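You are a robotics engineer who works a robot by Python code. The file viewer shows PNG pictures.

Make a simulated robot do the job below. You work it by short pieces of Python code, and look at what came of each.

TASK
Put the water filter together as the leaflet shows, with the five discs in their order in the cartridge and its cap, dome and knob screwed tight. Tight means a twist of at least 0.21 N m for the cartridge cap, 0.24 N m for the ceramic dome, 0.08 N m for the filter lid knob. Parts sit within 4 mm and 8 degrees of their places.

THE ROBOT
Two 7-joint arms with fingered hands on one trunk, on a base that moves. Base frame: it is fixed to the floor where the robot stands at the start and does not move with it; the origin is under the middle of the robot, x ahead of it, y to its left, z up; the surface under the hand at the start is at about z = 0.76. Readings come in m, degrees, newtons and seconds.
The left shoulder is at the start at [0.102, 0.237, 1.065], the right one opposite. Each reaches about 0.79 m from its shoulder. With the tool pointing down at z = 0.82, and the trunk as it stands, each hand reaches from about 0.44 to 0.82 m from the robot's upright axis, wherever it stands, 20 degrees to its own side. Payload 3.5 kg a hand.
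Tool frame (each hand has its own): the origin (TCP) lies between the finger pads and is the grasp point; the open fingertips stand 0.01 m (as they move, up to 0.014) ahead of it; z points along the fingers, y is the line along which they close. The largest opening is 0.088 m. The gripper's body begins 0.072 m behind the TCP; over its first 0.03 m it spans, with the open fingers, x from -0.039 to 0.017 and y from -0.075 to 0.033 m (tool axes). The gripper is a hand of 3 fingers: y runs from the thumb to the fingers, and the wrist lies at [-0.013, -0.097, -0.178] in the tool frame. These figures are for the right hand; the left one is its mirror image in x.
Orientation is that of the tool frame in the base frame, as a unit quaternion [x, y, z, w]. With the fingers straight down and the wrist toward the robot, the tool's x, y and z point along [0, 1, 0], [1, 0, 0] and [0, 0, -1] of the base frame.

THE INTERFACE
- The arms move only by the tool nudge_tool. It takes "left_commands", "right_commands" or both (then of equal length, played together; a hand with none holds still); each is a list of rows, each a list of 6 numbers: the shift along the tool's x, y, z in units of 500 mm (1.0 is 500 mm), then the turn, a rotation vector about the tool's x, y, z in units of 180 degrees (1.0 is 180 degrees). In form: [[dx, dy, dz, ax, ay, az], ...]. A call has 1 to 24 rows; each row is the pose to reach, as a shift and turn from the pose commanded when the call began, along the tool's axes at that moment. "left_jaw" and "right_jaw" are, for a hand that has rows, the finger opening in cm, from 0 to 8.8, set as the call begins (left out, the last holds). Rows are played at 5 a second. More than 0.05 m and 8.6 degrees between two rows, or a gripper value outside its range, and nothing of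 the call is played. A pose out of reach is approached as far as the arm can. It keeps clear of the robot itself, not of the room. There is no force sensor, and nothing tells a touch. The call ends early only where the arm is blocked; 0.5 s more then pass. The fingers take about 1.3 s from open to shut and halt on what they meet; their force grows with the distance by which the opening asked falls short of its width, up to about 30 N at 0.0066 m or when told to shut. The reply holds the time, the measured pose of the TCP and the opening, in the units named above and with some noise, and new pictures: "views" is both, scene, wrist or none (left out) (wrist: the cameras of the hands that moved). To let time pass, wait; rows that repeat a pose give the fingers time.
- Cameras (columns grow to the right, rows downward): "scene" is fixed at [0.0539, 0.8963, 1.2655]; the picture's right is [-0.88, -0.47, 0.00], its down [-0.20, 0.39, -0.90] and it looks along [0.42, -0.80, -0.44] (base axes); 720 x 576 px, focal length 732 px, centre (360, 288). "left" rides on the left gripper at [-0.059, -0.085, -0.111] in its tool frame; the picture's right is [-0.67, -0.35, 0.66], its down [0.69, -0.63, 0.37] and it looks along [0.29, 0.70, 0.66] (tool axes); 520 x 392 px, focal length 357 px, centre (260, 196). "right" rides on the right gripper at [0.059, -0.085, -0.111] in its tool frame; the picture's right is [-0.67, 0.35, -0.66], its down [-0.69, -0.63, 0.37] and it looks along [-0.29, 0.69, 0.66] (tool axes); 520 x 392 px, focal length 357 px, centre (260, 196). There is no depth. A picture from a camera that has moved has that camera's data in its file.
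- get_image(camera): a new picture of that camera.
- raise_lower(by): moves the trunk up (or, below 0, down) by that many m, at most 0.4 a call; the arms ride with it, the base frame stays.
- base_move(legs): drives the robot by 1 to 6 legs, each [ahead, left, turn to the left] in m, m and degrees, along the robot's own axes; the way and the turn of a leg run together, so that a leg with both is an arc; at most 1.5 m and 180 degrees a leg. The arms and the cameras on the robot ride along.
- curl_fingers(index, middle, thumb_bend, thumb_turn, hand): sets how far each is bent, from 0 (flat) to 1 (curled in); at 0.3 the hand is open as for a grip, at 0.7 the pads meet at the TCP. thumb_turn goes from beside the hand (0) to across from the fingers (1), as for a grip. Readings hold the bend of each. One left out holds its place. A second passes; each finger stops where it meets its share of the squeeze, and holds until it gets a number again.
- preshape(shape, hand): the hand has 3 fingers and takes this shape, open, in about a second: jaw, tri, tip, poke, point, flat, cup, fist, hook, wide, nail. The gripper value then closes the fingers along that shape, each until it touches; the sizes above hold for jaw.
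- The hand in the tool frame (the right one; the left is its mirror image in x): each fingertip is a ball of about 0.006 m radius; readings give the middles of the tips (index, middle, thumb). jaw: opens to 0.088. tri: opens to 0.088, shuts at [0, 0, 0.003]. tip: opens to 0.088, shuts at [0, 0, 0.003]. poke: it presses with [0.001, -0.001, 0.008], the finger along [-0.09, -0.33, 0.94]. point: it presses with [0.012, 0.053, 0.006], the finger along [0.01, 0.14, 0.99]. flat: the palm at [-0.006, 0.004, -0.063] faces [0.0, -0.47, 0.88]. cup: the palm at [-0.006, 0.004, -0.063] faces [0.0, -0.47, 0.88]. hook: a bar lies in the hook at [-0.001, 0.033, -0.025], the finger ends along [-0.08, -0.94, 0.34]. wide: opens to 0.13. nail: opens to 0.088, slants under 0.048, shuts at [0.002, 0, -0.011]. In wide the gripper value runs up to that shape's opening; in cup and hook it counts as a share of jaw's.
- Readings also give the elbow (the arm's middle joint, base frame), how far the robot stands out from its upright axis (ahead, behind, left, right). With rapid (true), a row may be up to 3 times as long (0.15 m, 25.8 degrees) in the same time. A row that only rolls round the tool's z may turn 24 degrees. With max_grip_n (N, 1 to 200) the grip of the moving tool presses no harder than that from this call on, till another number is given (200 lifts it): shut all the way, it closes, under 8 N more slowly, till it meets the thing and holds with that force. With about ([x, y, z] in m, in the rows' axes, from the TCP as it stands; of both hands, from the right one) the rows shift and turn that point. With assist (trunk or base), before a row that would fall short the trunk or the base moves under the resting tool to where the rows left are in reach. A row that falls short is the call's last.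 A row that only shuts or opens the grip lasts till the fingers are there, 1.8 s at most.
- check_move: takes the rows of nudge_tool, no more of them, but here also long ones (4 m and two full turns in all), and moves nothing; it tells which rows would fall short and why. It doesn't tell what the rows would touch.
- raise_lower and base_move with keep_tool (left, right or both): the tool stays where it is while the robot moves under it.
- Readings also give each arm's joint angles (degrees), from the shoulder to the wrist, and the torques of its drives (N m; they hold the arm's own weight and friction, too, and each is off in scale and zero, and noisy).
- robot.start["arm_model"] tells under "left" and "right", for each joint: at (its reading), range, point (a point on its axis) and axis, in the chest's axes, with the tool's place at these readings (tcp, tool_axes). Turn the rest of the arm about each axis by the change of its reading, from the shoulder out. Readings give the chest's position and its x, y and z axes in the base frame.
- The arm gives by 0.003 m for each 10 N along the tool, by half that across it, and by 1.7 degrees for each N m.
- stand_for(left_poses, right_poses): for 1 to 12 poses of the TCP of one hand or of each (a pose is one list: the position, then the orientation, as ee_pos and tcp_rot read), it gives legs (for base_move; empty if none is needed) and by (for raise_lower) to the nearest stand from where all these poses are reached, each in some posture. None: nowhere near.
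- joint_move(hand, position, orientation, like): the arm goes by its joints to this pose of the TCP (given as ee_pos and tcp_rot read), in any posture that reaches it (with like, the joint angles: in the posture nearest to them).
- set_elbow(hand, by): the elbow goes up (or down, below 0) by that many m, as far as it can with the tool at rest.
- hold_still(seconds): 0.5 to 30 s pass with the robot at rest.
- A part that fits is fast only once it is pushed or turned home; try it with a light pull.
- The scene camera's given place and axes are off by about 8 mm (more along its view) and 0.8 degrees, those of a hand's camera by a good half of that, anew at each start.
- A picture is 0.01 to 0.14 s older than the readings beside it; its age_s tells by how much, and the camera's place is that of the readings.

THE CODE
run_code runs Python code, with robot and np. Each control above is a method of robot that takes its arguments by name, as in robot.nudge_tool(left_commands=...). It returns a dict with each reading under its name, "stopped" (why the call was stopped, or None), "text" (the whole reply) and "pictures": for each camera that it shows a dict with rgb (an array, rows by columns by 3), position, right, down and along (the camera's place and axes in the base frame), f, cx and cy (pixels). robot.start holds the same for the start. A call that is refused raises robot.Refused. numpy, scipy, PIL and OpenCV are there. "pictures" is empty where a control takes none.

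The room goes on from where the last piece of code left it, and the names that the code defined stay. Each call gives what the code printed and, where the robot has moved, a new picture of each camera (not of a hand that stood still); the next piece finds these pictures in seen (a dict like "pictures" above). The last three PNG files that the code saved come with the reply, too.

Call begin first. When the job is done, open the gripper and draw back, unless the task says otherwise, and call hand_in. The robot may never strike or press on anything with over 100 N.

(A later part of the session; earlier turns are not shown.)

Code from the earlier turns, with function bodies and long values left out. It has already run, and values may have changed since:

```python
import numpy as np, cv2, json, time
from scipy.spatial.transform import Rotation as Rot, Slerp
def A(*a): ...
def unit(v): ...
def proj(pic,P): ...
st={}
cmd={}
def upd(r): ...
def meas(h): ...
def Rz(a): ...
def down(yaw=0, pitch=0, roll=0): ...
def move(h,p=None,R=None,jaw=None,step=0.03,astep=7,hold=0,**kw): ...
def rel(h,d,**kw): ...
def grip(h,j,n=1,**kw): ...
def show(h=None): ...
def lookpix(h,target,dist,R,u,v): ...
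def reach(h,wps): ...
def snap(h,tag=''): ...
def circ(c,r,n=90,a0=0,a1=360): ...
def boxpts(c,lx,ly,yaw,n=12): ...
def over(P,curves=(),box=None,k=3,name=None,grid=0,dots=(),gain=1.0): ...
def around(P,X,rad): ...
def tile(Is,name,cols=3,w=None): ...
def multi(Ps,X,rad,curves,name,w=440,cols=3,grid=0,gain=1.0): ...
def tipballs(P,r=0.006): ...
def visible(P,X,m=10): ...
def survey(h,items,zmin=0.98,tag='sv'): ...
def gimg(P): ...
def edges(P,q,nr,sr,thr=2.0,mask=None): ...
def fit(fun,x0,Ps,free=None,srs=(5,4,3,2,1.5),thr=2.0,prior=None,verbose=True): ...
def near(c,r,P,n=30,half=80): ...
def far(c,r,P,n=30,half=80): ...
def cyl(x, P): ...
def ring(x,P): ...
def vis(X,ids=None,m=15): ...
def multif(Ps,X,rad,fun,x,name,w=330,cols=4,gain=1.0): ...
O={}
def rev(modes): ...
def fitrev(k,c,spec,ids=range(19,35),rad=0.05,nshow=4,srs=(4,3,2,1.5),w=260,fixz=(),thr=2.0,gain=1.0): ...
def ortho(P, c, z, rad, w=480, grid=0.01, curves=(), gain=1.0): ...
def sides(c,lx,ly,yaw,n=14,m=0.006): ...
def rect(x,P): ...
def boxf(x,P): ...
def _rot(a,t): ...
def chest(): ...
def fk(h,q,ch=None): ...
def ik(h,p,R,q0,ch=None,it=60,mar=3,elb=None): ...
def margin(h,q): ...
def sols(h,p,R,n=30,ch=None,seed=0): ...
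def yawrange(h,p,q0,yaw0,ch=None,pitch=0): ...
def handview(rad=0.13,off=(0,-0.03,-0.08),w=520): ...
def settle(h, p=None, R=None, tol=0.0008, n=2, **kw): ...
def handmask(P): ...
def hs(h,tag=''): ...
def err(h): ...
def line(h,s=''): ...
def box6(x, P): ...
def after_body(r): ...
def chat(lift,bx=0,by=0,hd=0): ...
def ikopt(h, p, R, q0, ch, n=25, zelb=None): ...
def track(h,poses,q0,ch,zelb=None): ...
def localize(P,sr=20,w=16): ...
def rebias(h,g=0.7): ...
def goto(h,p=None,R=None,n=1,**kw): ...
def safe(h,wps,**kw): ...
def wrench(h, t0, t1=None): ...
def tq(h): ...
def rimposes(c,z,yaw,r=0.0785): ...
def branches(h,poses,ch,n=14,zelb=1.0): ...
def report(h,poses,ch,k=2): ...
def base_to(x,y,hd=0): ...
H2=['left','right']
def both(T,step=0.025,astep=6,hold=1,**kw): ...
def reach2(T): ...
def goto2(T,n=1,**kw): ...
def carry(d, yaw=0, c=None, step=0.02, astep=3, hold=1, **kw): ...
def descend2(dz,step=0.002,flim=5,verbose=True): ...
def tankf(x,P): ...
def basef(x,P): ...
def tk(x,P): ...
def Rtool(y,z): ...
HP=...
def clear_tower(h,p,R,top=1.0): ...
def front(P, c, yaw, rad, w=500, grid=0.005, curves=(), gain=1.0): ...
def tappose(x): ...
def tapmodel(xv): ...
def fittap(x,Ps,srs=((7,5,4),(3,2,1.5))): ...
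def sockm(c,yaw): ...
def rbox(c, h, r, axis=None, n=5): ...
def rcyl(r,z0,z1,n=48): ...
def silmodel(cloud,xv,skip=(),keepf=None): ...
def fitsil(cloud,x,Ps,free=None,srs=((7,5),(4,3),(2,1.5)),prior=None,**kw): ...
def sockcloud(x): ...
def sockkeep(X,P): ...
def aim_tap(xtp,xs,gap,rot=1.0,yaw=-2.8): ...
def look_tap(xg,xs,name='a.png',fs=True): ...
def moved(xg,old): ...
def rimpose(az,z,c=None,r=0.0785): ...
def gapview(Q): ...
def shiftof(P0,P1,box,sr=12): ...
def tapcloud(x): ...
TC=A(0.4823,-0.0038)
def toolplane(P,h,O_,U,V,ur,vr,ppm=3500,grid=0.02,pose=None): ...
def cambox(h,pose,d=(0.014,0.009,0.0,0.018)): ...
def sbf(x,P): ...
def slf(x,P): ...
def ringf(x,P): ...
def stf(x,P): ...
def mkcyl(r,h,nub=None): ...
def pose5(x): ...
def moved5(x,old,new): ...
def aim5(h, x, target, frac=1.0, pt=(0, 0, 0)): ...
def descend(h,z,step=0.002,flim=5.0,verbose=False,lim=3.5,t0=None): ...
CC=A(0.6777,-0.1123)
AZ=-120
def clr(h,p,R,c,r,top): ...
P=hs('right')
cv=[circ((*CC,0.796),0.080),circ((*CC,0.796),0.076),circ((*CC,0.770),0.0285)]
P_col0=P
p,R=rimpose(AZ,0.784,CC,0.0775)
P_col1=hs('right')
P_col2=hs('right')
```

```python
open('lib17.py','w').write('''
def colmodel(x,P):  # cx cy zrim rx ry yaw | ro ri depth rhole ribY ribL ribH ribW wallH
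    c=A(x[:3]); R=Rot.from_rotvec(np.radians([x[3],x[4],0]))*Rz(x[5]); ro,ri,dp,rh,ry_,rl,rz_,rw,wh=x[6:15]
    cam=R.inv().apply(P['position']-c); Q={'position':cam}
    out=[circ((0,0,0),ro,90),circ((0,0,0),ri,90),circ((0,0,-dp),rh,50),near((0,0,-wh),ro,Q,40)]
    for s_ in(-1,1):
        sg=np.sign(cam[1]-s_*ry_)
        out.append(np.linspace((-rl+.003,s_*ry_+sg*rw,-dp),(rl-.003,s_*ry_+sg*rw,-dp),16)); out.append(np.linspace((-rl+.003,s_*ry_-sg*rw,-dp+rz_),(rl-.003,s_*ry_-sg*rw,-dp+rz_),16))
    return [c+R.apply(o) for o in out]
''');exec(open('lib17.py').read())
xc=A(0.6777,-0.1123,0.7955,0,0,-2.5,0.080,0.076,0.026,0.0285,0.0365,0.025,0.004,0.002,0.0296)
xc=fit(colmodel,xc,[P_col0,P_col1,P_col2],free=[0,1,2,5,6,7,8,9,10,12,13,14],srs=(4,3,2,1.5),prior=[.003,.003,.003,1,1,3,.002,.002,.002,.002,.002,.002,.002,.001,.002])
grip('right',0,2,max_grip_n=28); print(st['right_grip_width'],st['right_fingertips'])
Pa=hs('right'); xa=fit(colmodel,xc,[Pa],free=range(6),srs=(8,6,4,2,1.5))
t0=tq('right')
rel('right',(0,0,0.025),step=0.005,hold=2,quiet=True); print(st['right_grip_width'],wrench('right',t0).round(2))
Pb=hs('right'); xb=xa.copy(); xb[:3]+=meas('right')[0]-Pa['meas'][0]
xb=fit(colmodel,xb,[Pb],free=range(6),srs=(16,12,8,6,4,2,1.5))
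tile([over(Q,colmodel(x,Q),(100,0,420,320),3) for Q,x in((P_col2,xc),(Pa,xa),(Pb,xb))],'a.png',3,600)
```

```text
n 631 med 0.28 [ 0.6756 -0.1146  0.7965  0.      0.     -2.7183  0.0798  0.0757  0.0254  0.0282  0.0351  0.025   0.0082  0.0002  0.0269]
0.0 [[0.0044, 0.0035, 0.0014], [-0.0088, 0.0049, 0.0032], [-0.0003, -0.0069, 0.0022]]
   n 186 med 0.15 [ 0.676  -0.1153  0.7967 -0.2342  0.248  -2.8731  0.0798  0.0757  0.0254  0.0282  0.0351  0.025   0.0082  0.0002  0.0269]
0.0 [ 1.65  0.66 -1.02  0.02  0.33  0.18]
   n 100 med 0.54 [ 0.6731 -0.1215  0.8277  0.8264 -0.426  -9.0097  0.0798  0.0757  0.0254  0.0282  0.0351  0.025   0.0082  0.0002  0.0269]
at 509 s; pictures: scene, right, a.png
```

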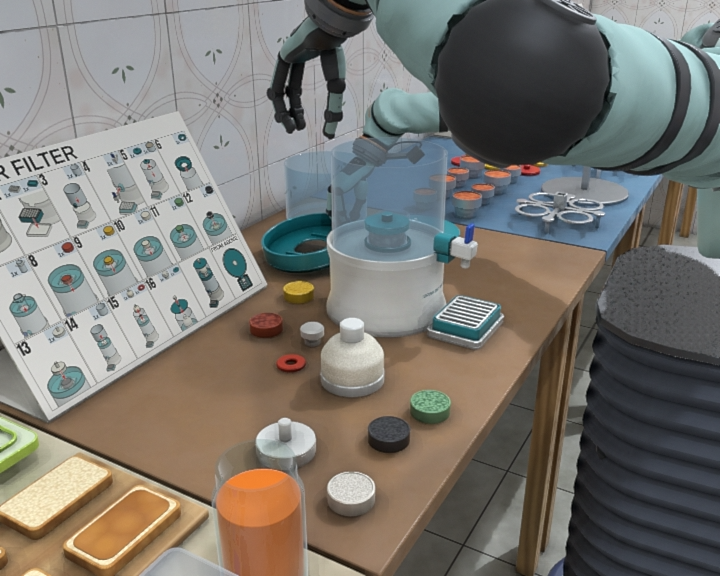

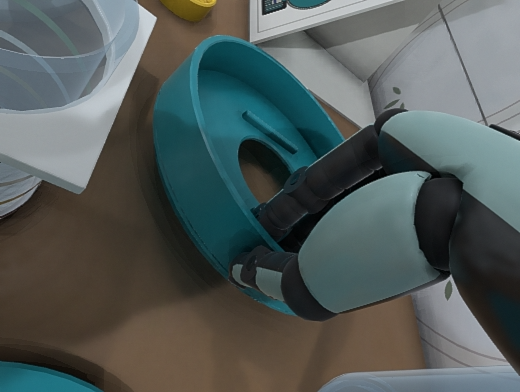

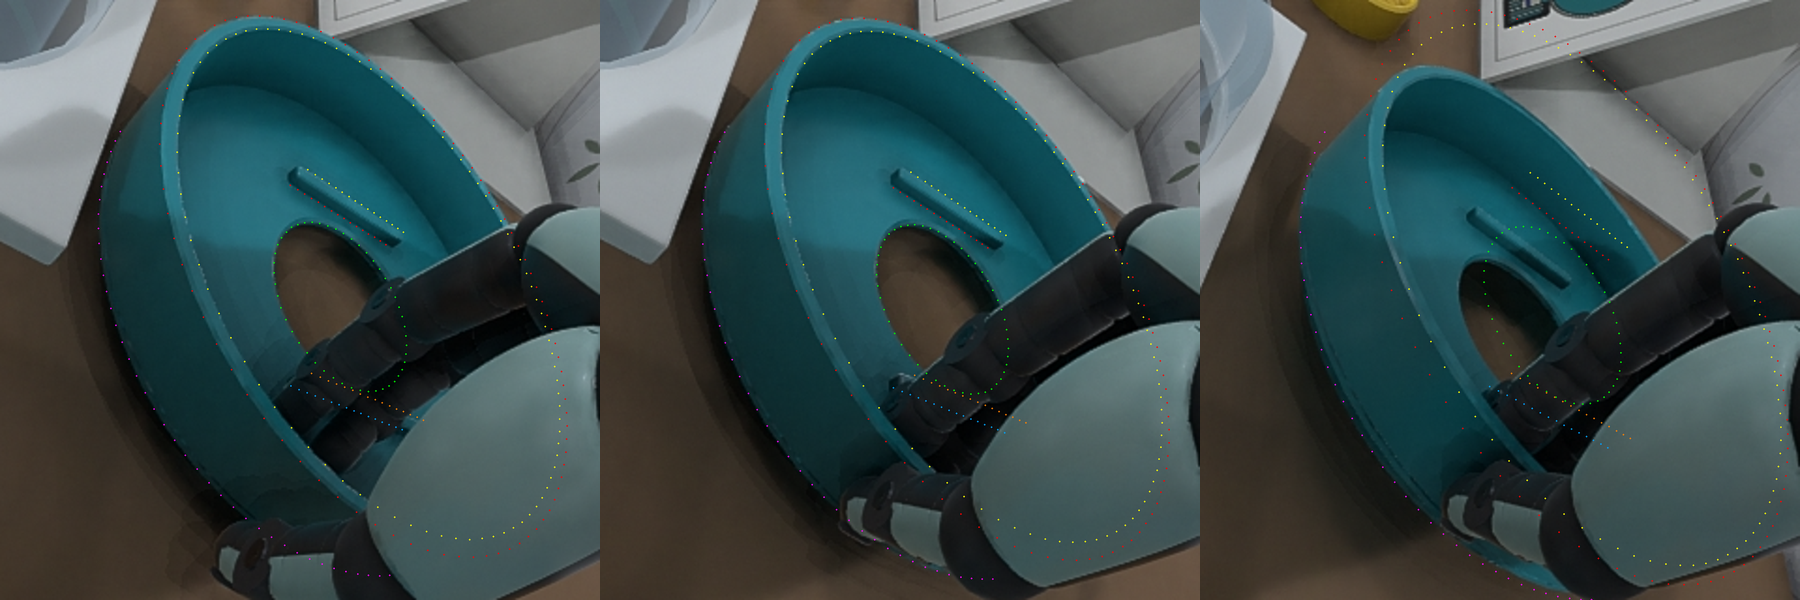

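```python
open('lib17.py','a').write('''
def colpose(x): return A(x[:3]),Rot.from_rotvec(np.radians([x[3],x[4],0]))*Rz(x[5])
def colx(c,R,x):
    n=R.apply([0,0,1]); ax=np.cross([0,0,1],n); s_=np.linalg.norm(ax); rv=ax/max(s_,1e-9)*np.arctan2(s_,n[2]); yw=np.degrees((Rot.from_rotvec(rv).inv()*R).as_rotvec()[2])
    y=np.array(x); y[:3]=c; y[3:5]=np.degrees(rv[:2]); y[5]=yw; return y
def rides(x,A0,A1):
    c,R=colpose(x); D=A1[1]*A0[1].inv(); return colx(A1[0]+D.apply(c-A0[0]),D*R,x)
def pivoted(x,p,ax,ang):
    c,R=colpose(x); D=Rot.from_rotvec(np.radians(ang)*unit(ax)); return colx(p+D.apply(c-p),D*R,x)
def score(fun,x,P):
    s_=0
    for c in fun(x,P):
        q=proj(P,c); tg=np.gradient(q,axis=0); tg/=np.linalg.norm(tg,axis=1,keepdims=True)+1e-9; nr=np.c_[-tg[:,1],tg[:,0]]
        t,ok=edges(P,q,nr,3,2.5); s_+=np.sum(np.exp(-0.5*((t-q)**2).sum(1)/1.5**2)*ok)
    return s_
''');exec(open('lib17.py').read())
def colfit(P,angs=np.arange(-3,35,1.0)):
    x0=rides(xa,Pa['meas'],P['meas']); p,R=P['meas']; ax=R.apply([1,0,0]); piv=p+R.apply([0,0,0.002])
    c=[(score(colmodel,pivoted(x0,piv,ax,a),P),a) for a in angs]; a=max(c)[1]
    x=fit(colmodel,pivoted(x0,piv,ax,a),[P],free=range(6),srs=(5,4,3,2,1.5),verbose=False)
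    c_,R_=colpose(x); low=(c_+R_.apply(circ((0,0,-0.037),0.075)))[:,2]
    print('pivot',a,'x',x[:6].round(4),'med %.2f n %d'%(fit.med,fit.n),'low z %.4f..%.4f'%(low.min(),low.max())); return x
xb=colfit(Pb)
Ims=[over(Pb,colmodel(xb,Pb),(100,0,420,320),3)]
for pit in(9,15):
    move('right',None,down(60,pit),astep=3,hold=2,quiet=True); P=hs('right'); xb=colfit(P); print(st['right_fingertips'],wrench('right',t0).round(2))
    Ims.append(over(P,colmodel(xb,P),(100,0,420,320),3))
tile(Ims,'a.png',3,600)
```

```text
pivot 10.0 x [ 0.6744 -0.1172  0.8126 -9.8163  4.6642 -2.394 ] med 0.48 n 125 low z 0.7621..0.7904
pivot 18.0 x [  0.6792  -0.1149   0.8092  -7.3337   5.8785 -10.963 ] med 0.26 n 175 low z 0.7605..0.7850
[[0.0051, 0.004, 0.0031], [-0.0074, 0.004, 0.004], [0.0007, -0.0066, 0.0006]] [-1.63  0.09 -1.14 -0.14 -0.32 -0.34]
pivot 21.0 x [ 0.6769 -0.1144  0.8131 -4.6801  4.1731  2.9129] med 0.28 n 167 low z 0.7681..0.7845
[[0.0051, 0.004, 0.0031], [-0.0074, 0.004, 0.004], [0.0007, -0.0066, 0.0006]] [ 0.7   0.71 -0.45 -0.48  0.23 -0.2 ]
at 511 s; pictures: scene, right, a.png
```

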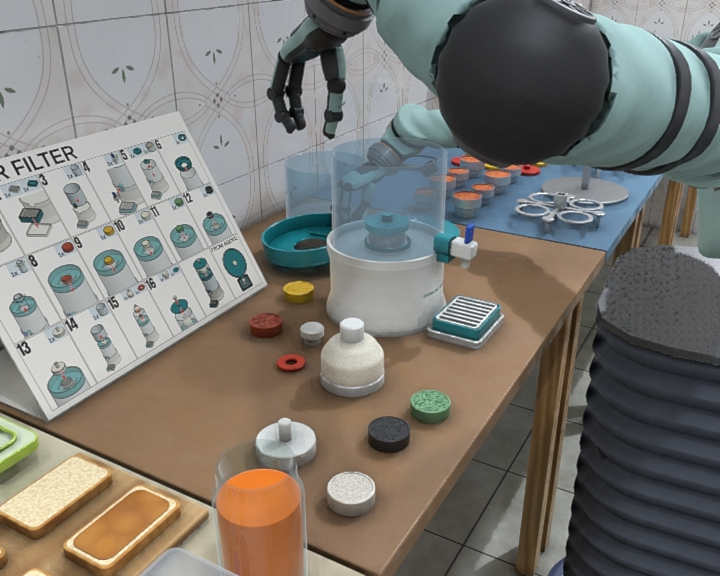

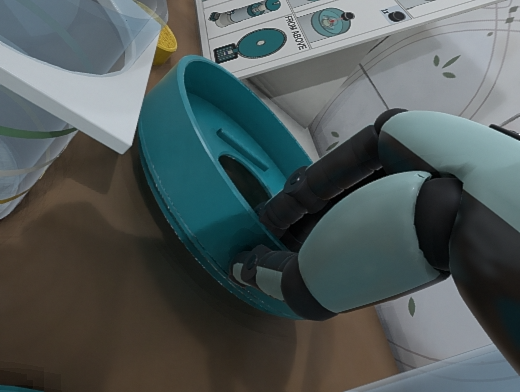

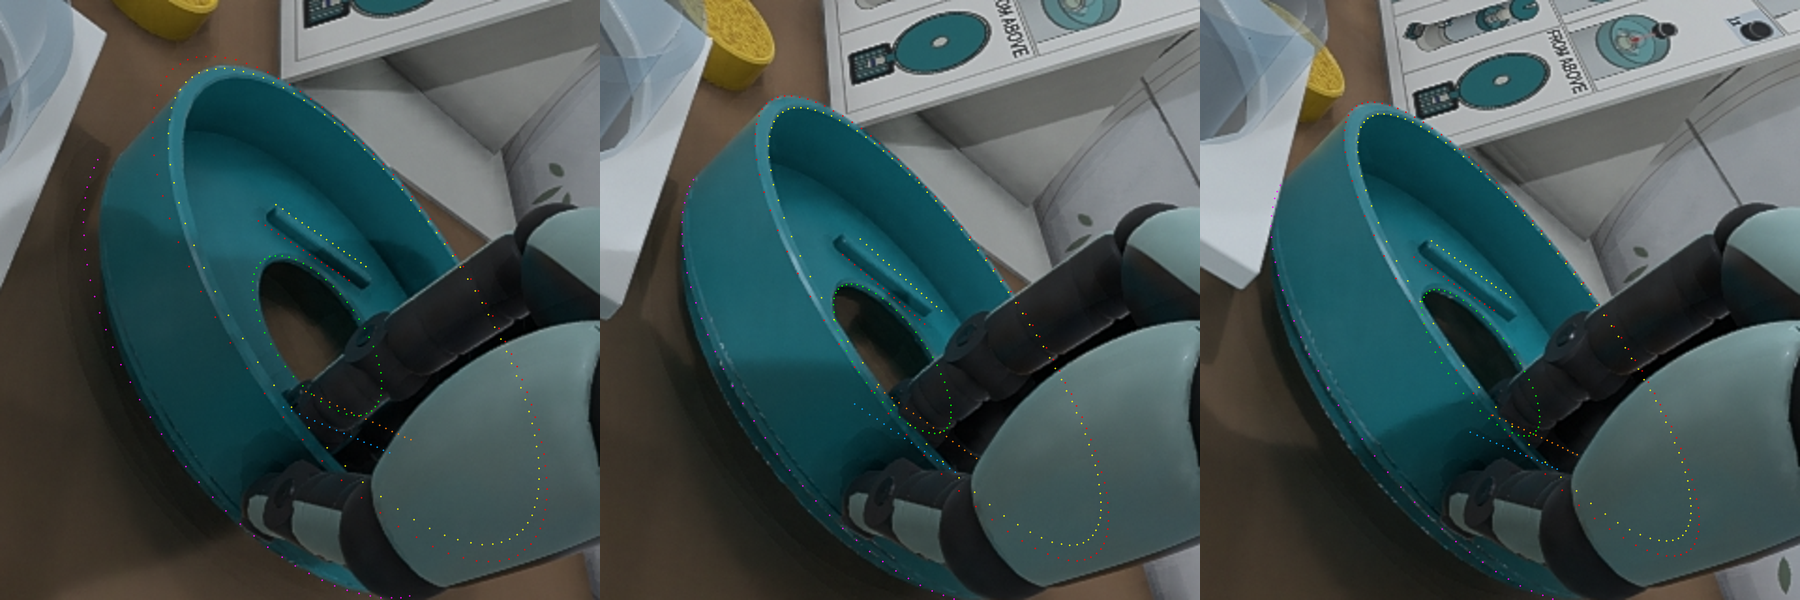

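```python
rel('right',(0,0,0.012),step=0.006,quiet=True)
move('right',None,down(60,21),astep=3,hold=2,quiet=True); P1=hs('right'); x1=colfit(P1)
upd(robot.hold_still(seconds=5)); P2=hs('right'); x2=colfit(P2); print(st['right_fingertips'])
print(np.abs(P1['rgb'].astype(int)-P2['rgb'])[50:320,130:330].mean())
tile([over(P,colmodel(x,P),(100,0,420,340),3) for P,x in((P1,x1),(P2,x2))],'a.png',2,800)
p,R=meas('right'); print('cart clr',clr('right',p,R,(0.539,-0.1465),0.047,0.857))
```

```text
pivot 21.0 x [  0.6796  -0.1153   0.8311   0.1008   0.838  -12.6226] med 0.33 n 178 low z 0.7930..0.7952
pivot 21.0 x [ 0.6778 -0.1155  0.8329 -1.2704 -0.8559 -9.9474] med 0.45 n 131 low z 0.7939..0.7979
[[0.0051, 0.004, 0.0031], [-0.0093, 0.0031, 0.003], [0.0007, -0.0066, 0.0006]]
6.847783950617284
cart clr 0.041663332798570124
at 518 s; pictures: scene, right, a.png
```

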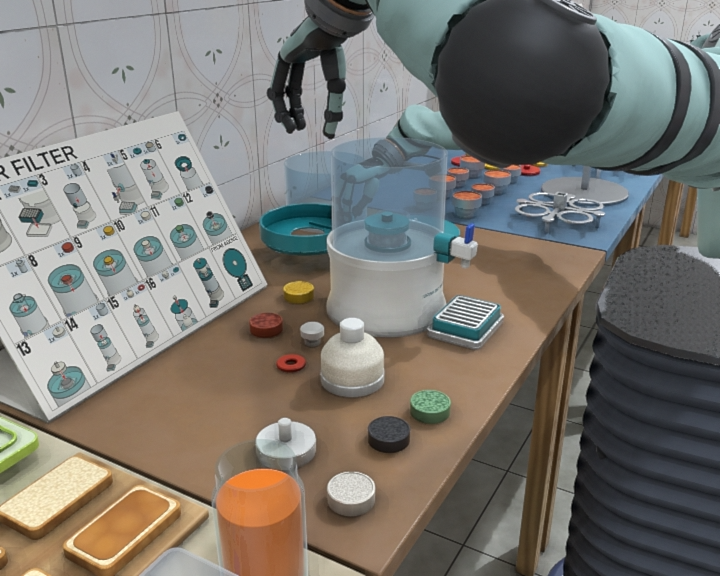

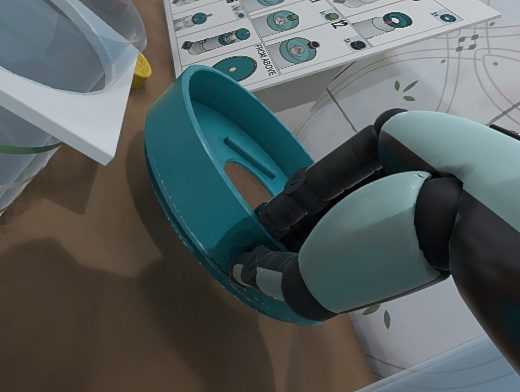

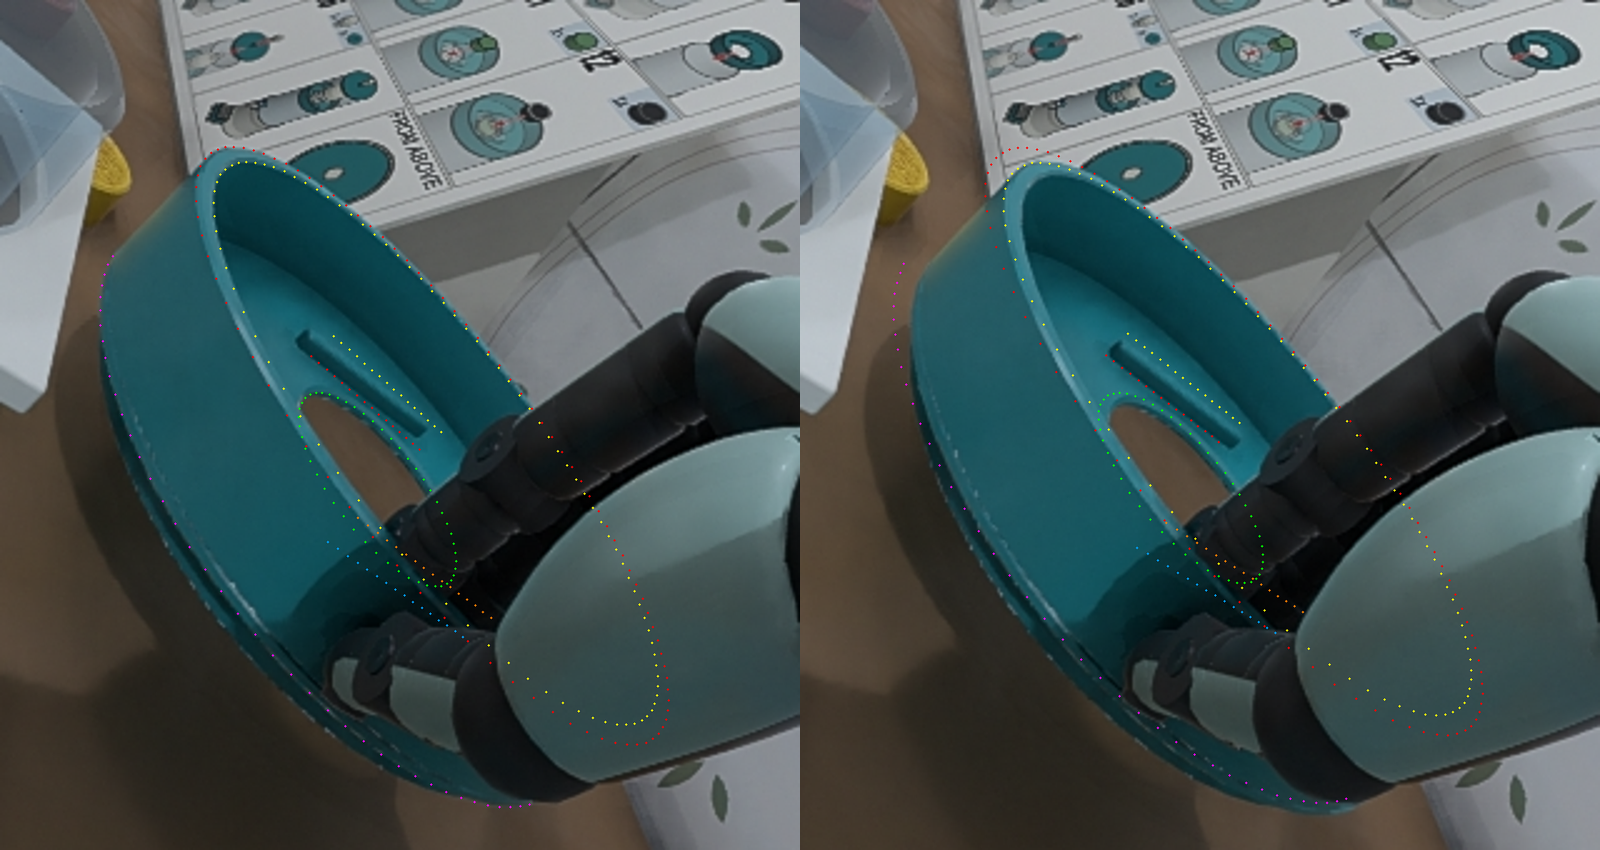

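```python
def colmodel2(x,P):
    c=colmodel(x,P); return c[:4]
def colfit2(P,xprev,Pprev,rng=6):
    x0=rides(xprev,Pprev['meas'],P['meas']); p,R=P['meas']; piv=p+R.apply([0,0,0.002]); c=[]
    for a in np.arange(-rng,rng+.1,1.0):
        for b in np.arange(-rng,rng+.1,1.5):
            xx=pivoted(pivoted(x0,piv,R.apply([1,0,0]),a),piv,R.apply([0,1,0]),b); c.append((score(colmodel2,xx,P),a,b,xx))
    s_,a,b,xx=max(c,key=lambda t:t[0])
    x=fit(colmodel2,xx,[P],free=range(5),srs=(5,4,3,2,1.5),verbose=False)
    c_,R_=colpose(x); print('a',a,'b',b,'x',x[:5].round(4),'med %.2f n %d'%(fit.med,fit.n),'in tool c',R.inv().apply(c_-p).round(4),'n',R.inv().apply(R_.apply([0,0,1])).round(3)); return x
x1[5]=-2.8
y1=colfit2(P1,x1,P1); y2=colfit2(P2,y1,P1)
tile([over(P,colmodel2(x,P),(100,0,420,340),3) for P,x in((P1,y1),(P2,y2))],'a.png',2,800)
# two-handed reach at the collar's place
for lift in(-0.1,-0.05,0):
  for bx,by in((0,0),(0,-0.06),(0.02,-0.03)):
    ch=chat(lift,bx,by); T=rimposes(CC,0.784,0); T2=rimposes(CC,0.90,0)
    o=[]
    for h in H2:
        t=track(h,[T[h],T2[h]],st[h+'_joint angles'],ch); o.append(None if t is None else ([int(margin(h,q).min()) for q in t],fk(h,t[0],ch)[2][3].round(2)))
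    print(lift,bx,by,o)
```

```text
a 0.0 b 0.0 x [ 0.6795 -0.1156  0.8312  0.0377  0.8408] med 0.32 n 148 in tool c [-0.0015  0.0748  0.0171] n [-0.015  0.367 -0.93 ]
a 0.0 b 0.0 x [ 0.6815 -0.1176  0.8321 -0.0576 -0.1177] med 0.35 n 150 in tool c [-0.0046  0.0743  0.0164] n [-0.     0.361 -0.933]
-0.1 0 0 [([45, 40], array([0.46, 0.22, 0.9 ])), ([36, 22], array([ 0.43, -0.35,  0.87]))]
-0.1 0 -0.06 [([48, 39], array([0.45, 0.2 , 0.88])), ([41, 29], array([ 0.44, -0.38,  0.87]))]
-0.1 0.02 -0.03 [([49, 40], array([0.47, 0.23, 0.88])), ([37, 23], array([ 0.44, -0.39,  0.86]))]
-0.05 0 0 [([26, 25], array([0.43, 0.18, 0.96])), ([44, 33], array([ 0.41, -0.32,  0.92]))]
-0.05 0 -0.06 [([39, 39], array([0.43, 0.17, 0.94])), ([46, 38], array([ 0.41, -0.36,  0.92]))]
-0.05 0.02 -0.03 [([45, 45], array([0.44, 0.21, 0.93])), ([45, 32], array([ 0.42, -0.36,  0.9 ]))]
0 0 0 [None, None]
0 0 -0.06 [None, None]
0 0.02 -0.03 [([13, 31], array([0.42, 0.14, 1.01])), ([35, 43], array([ 0.41, -0.32,  0.96]))]
at 518 s; pictures: a.png
```

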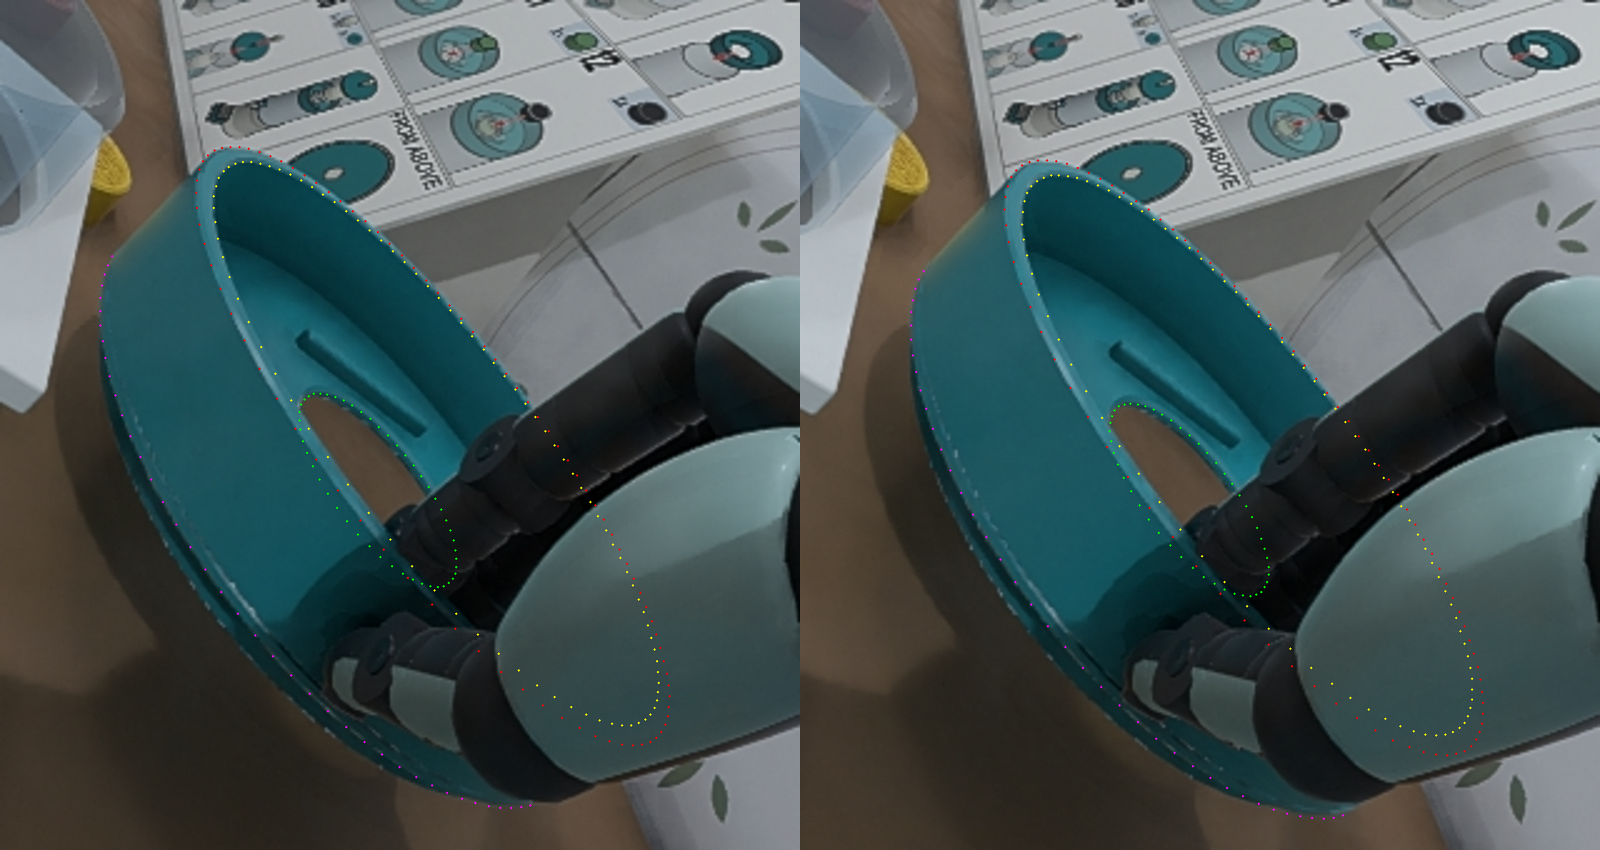

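```python
rel('right',(0,0,-0.015),step=0.005,quiet=True,hold=1)
Pp,xp=P2,y2
for i in range(3):
    upd(robot.hold_still(seconds=7)); P=hs('right'); xp=colfit2(P,xp,Pp,4); Pp=P; print(st['right_fingertips'],st['right_bend'])
over(P,colmodel2(xp,P),(100,0,420,340),3,'a.png')
```

```text
a 0.0 b -1.0 x [ 0.6811 -0.1178  0.8168 -0.3511 -0.8707] med 0.25 n 146 in tool c [-0.0054  0.0739  0.0157] n [ 0.016  0.358 -0.933]
[[0.0051, 0.004, 0.0031], [-0.0093, 0.0031, 0.003], [0.0007, -0.0066, 0.0006]] [0.7, 0.71, 0.68, 1.0]
a 0.0 b -1.0 x [ 0.6797 -0.1165  0.8171 -0.0147 -1.0027] med 0.27 n 149 in tool c [-0.0035  0.0743  0.0157] n [ 0.015  0.352 -0.936]
[[0.0052, 0.0026, 0.0031], [-0.0085, 0.0029, 0.0037], [0.0005, -0.0058, 0.0018]] [0.71, 0.71, 0.68, 1.0]
a 0.0 b 0.5 x [ 0.6796 -0.1166  0.817  -0.032  -1.0311] med 0.27 n 150 in tool c [-0.0035  0.0743  0.0156] n [ 0.016  0.352 -0.936]
[[0.0052, 0.0026, 0.0031], [-0.0085, 0.0029, 0.0037], [0.0005, -0.0058, 0.0018]] [0.71, 0.71, 0.68, 1.0]
at 540 s; pictures: scene, right, a.png
```

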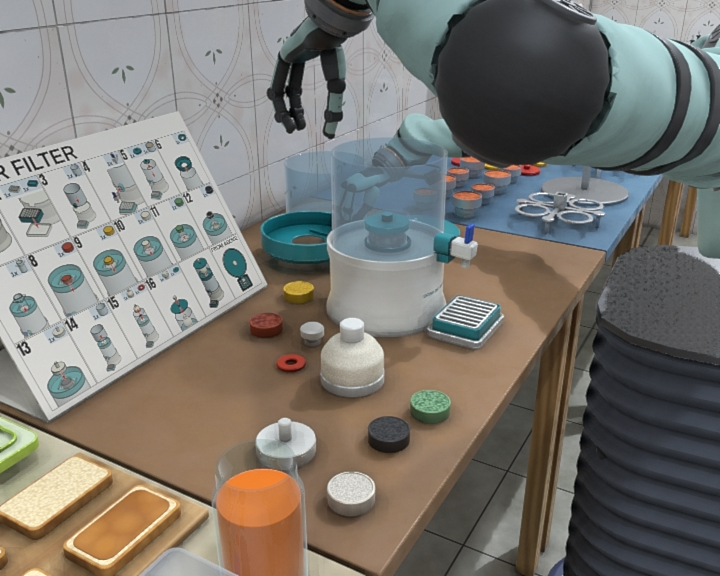

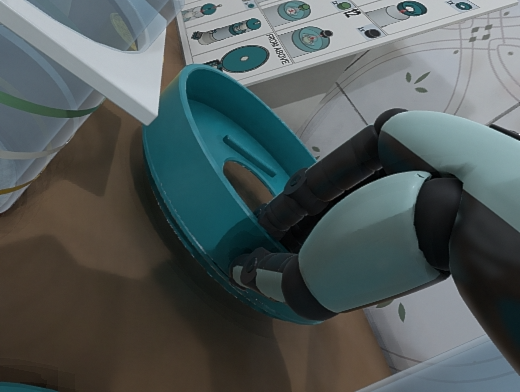

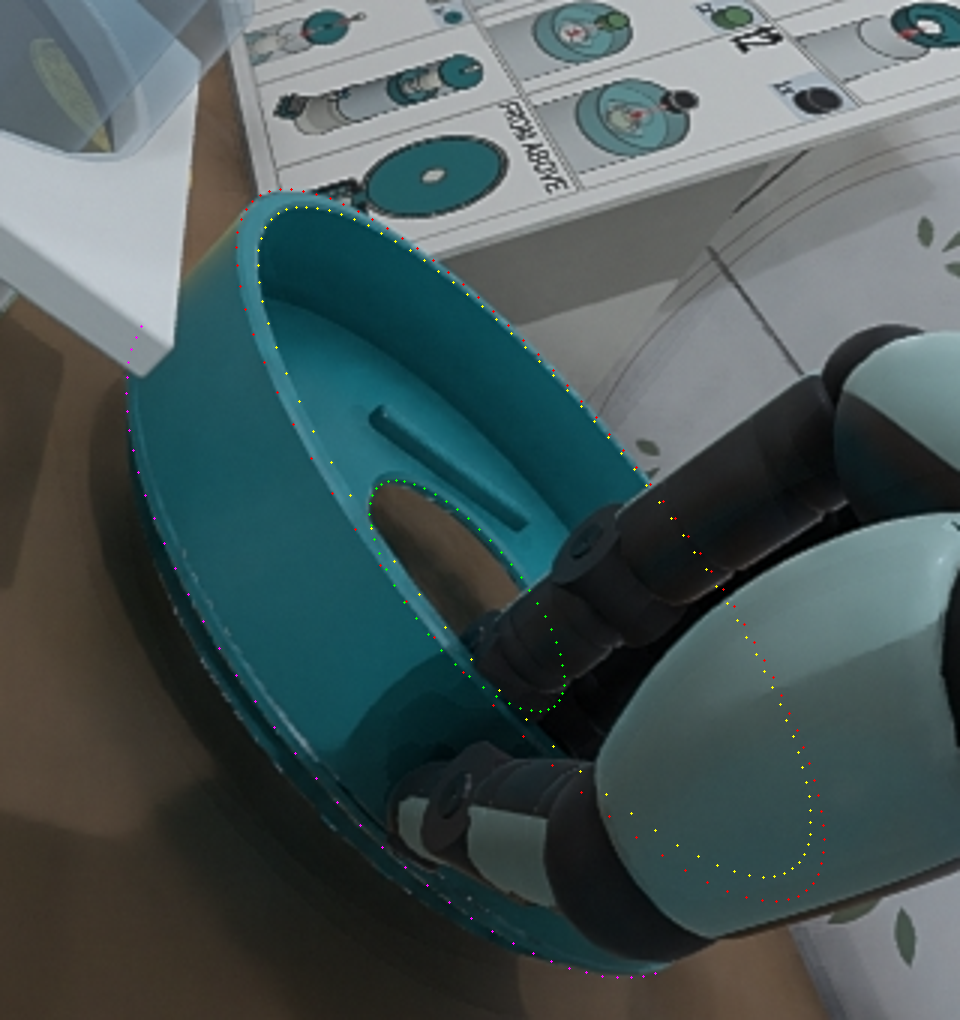

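```python
open('lib17.py','a').write('''
def aimcol(h,x,c,R,P):
    # hand pose that brings the part (fitted as x in picture P) to (c,R)
    c0,R0_=colpose(x); p,Rh=P['meas']; D=R*R0_.inv(); return A(c)+D.apply(p-c0),D*Rh
''');exec(open('lib17.py').read())
xp[5]=-4.0
pT,RT=aimcol('right',xp,A(*TC,1.075),Rz(-3.5),Pp); print(pT,(RT*down(60,21).inv()).as_rotvec(degrees=True))
p0=cmd['right'][0]
wps=[((p0[0]-0.005,p0[1],0.90),RT),((p0[0]-0.02,p0[1],1.065),RT),(pT,RT),(pT-A(0,0,0.05),RT)]
t=track('right',[(A(p),R) for p,R in wps],st['right_joint angles'],chest()); print([(int(margin('right',q).min()),int(margin('right',q).argmin())+1,fk('right',q)[2][3].round(2)) for q in t])
print(reach('right',wps))
safe('right',wps[:2],step=0.015,astep=2)
P=hs('right'); xp=colfit2(P,xp,Pp,3); Pp=P; over(P,colmodel2(xp,P),None,2,'a.png')
```

```text
[ 0.4418 -0.067   1.0635] [0.1355 0.9593 0.1919]
[(58, 5, array([ 0.3 , -0.39,  0.98])), (54, 5, array([ 0.33, -0.39,  1.04])), (20, 4, array([ 0.3, -0.4,  1. ])), (19, 4, array([ 0.28, -0.4 ,  0.96]))]
(True, 'every row is in reach\nright fingertips at the last pose, as now bent (base frame): [[0.44, -0.062, 1.011], [0.452, -0.069, 1.011], [0.44, -0.072, 1.008]]')
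a 0.0 b 0.0 x [ 0.6582 -0.1186  1.0773 -0.0573 -0.6338] med 0.29 n 146 in tool c [-0.0035  0.0734  0.0148] n [ 0.025  0.354 -0.935]
at 544 s; pictures: scene, right, a.png
```

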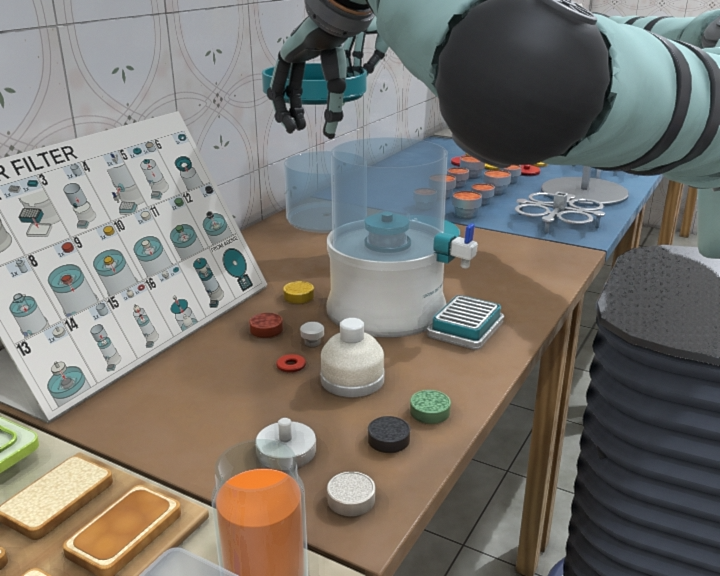

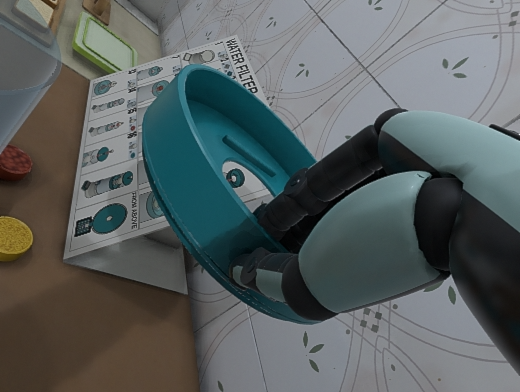

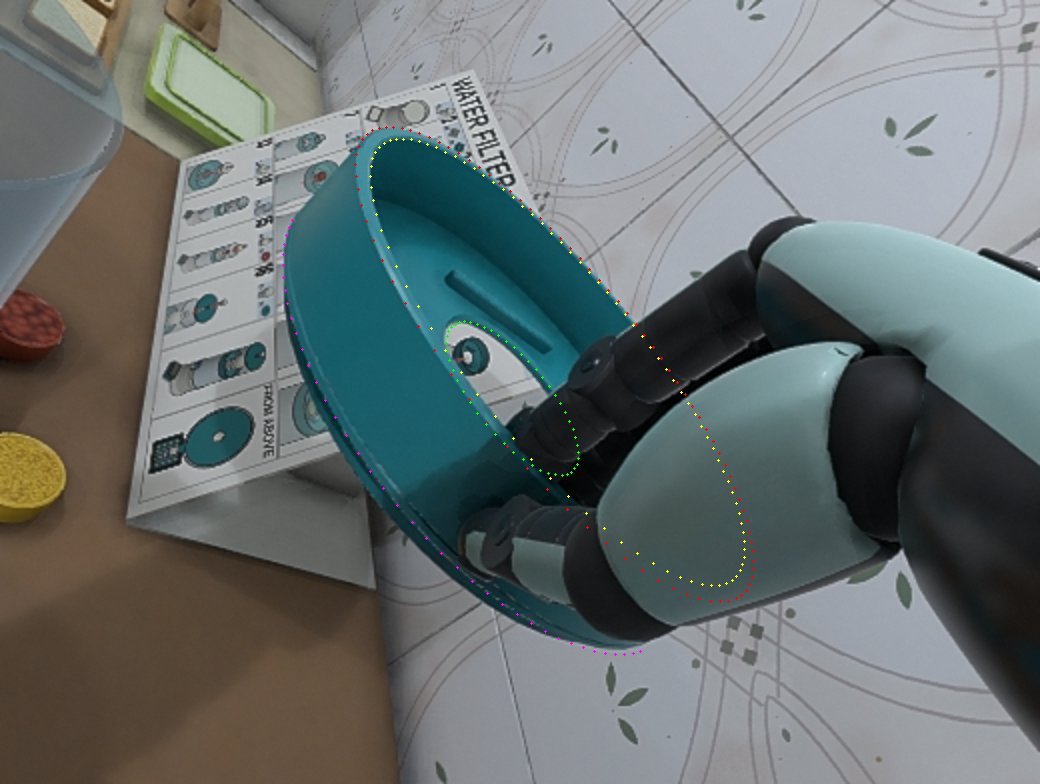

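```python
safe('right',[(pT,RT)],step=0.015,astep=2); goto('right',pT,RT)
R=down(-75); pL=lookpix('left',A(*TC,1.03),0.27,R,380,110); print(pL,clear_tower('left',pL,R,1.09),reach('left',[(pL,R)]))
show()
P=hs('right'); xp=colfit2(P,xp,Pp,3); Pp=P
over(P,colmodel2(xp,P)+[circ((*TC,0.9997),0.080)],None,2,'a.png')
```

```text
[0.5396 0.1128 1.1166] 0.02119119857026991 (True, 'every row is in reach\nleft fingertips at the last pose, as now bent (base frame): [[0.539, 0.089, 1.112], [0.553, 0.093, 1.113], [0.532, 0.135, 1.114]]')
left p [0.4509 0.2439 1.0893] err mm [-1.2  1.2 -1.9] aerr [-0.09 -0.07  0.25] w 0.0339 q [75.4, 92.6, -38.8, 122.1, 114.7, -88.0, 64.6] elb [0.1682, 0.4878, 1.193]
right p [ 0.4425 -0.0682  1.064 ] err mm [ 0.7026 -1.1795  0.5114] aerr [-0.02 -0.05  0.03] w 0.0 q [76.2, 65.4, -45.2, 125.4, 94.2, -57.2, 37.2] elb [0.2819, -0.4736, 1.1238]
a 0.0 b 0.0 x [ 0.4831 -0.0066  1.076  -0.4683 -0.5204] med 0.26 n 145 in tool c [-0.0045  0.0732  0.0147] n [ 0.027  0.355 -0.935]
at 548 s; pictures: scene, right, a.png
```

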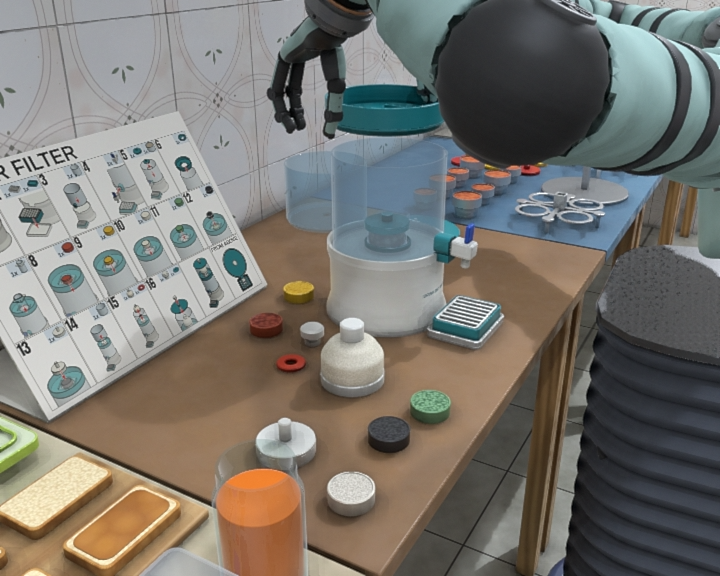

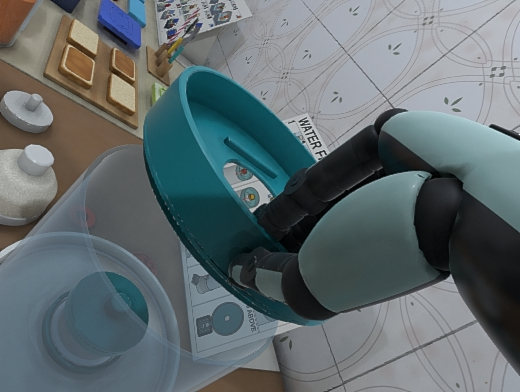

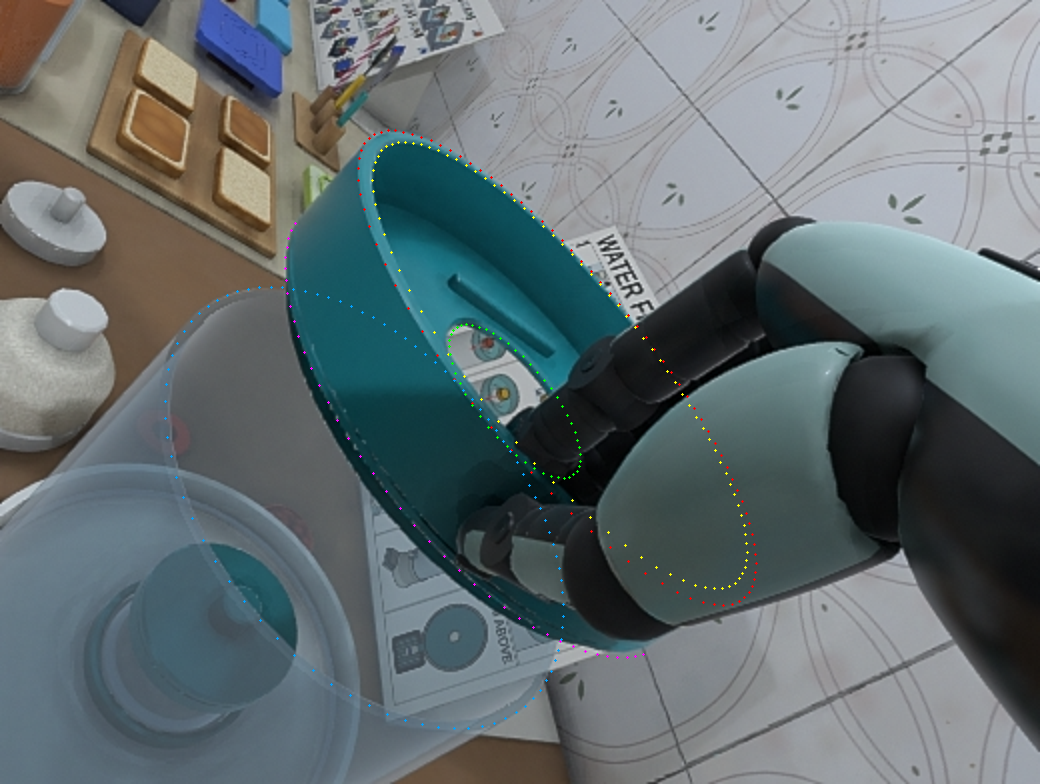

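```python
R=down(-75); pL=lookpix('left',A(*TC,1.04),0.29,R,385,105); print(pL,clear_tower('left',pL,R,1.09))
safe('left',[(pL+A(0,0.04,0),R),(pL,R)]); goto('left',pL,R)
PL=hs('left'); PR=hs('right')
def ribs(x,P):
    c,R=colpose(x); cam=R.inv().apply(P['position']-c); dp=x[8]; out=[]
    for s_ in(-1,1):
        sg=np.sign(cam[1]-s_*x[10])
        out.append(np.linspace((-.021,s_*x[10]+sg*x[13],-dp),(.021,s_*x[10]+sg*x[13],-dp),16)); out.append(np.linspace((-.021,s_*x[10]-sg*x[13],-dp+x[12]),(.021,s_*x[10]-sg*x[13],-dp+x[12]),16))
    return [c+R.apply(o) for o in out]
xp[10],xp[12],xp[13]=0.0365,0.004,0.002
xq=fit(colmodel2,xp,[PL,PR],free=range(5),srs=(4,3,2,1.5))
xq=fit(ribs,xq,[PL],free=[5,10,12,13],srs=(3,2,1.5),prior=[1]*5+[5]+[.001]*9)
tk_=fit(ring,A(*TC,0.9997,0.080),[PL,PR],free=[0,1],srs=(3,2,1.5))
tile([over(Q,colmodel2(xq,Q)+ribs(xq,Q)+ring(tk_,Q),None,2) for Q in(PL,PR)],'a.png',2,900)
over(PL,[],around(PL,A(*TC,1.05),0.12),4,'b.png')
```

```text
[0.5428 0.1273 1.1408] 0.04081419295688371
   n 264 med 0.48 [ 0.4838 -0.005   1.0748 -0.6703 -0.5537 -3.4709  0.0798  0.0757  0.0254  0.0282  0.0365  0.025   0.004   0.002   0.0269]
   n 77 med 0.09 [ 0.4838 -0.005   1.0748 -0.6703 -0.5537 -7.2056  0.0798  0.0757  0.0254  0.0282  0.0368  0.025   0.0027  0.0012  0.0269]
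   n 77 med 0.59 [ 0.4828 -0.003   0.9997  0.08  ]
at 553 s; pictures: scene, left, a.png, b.png
```

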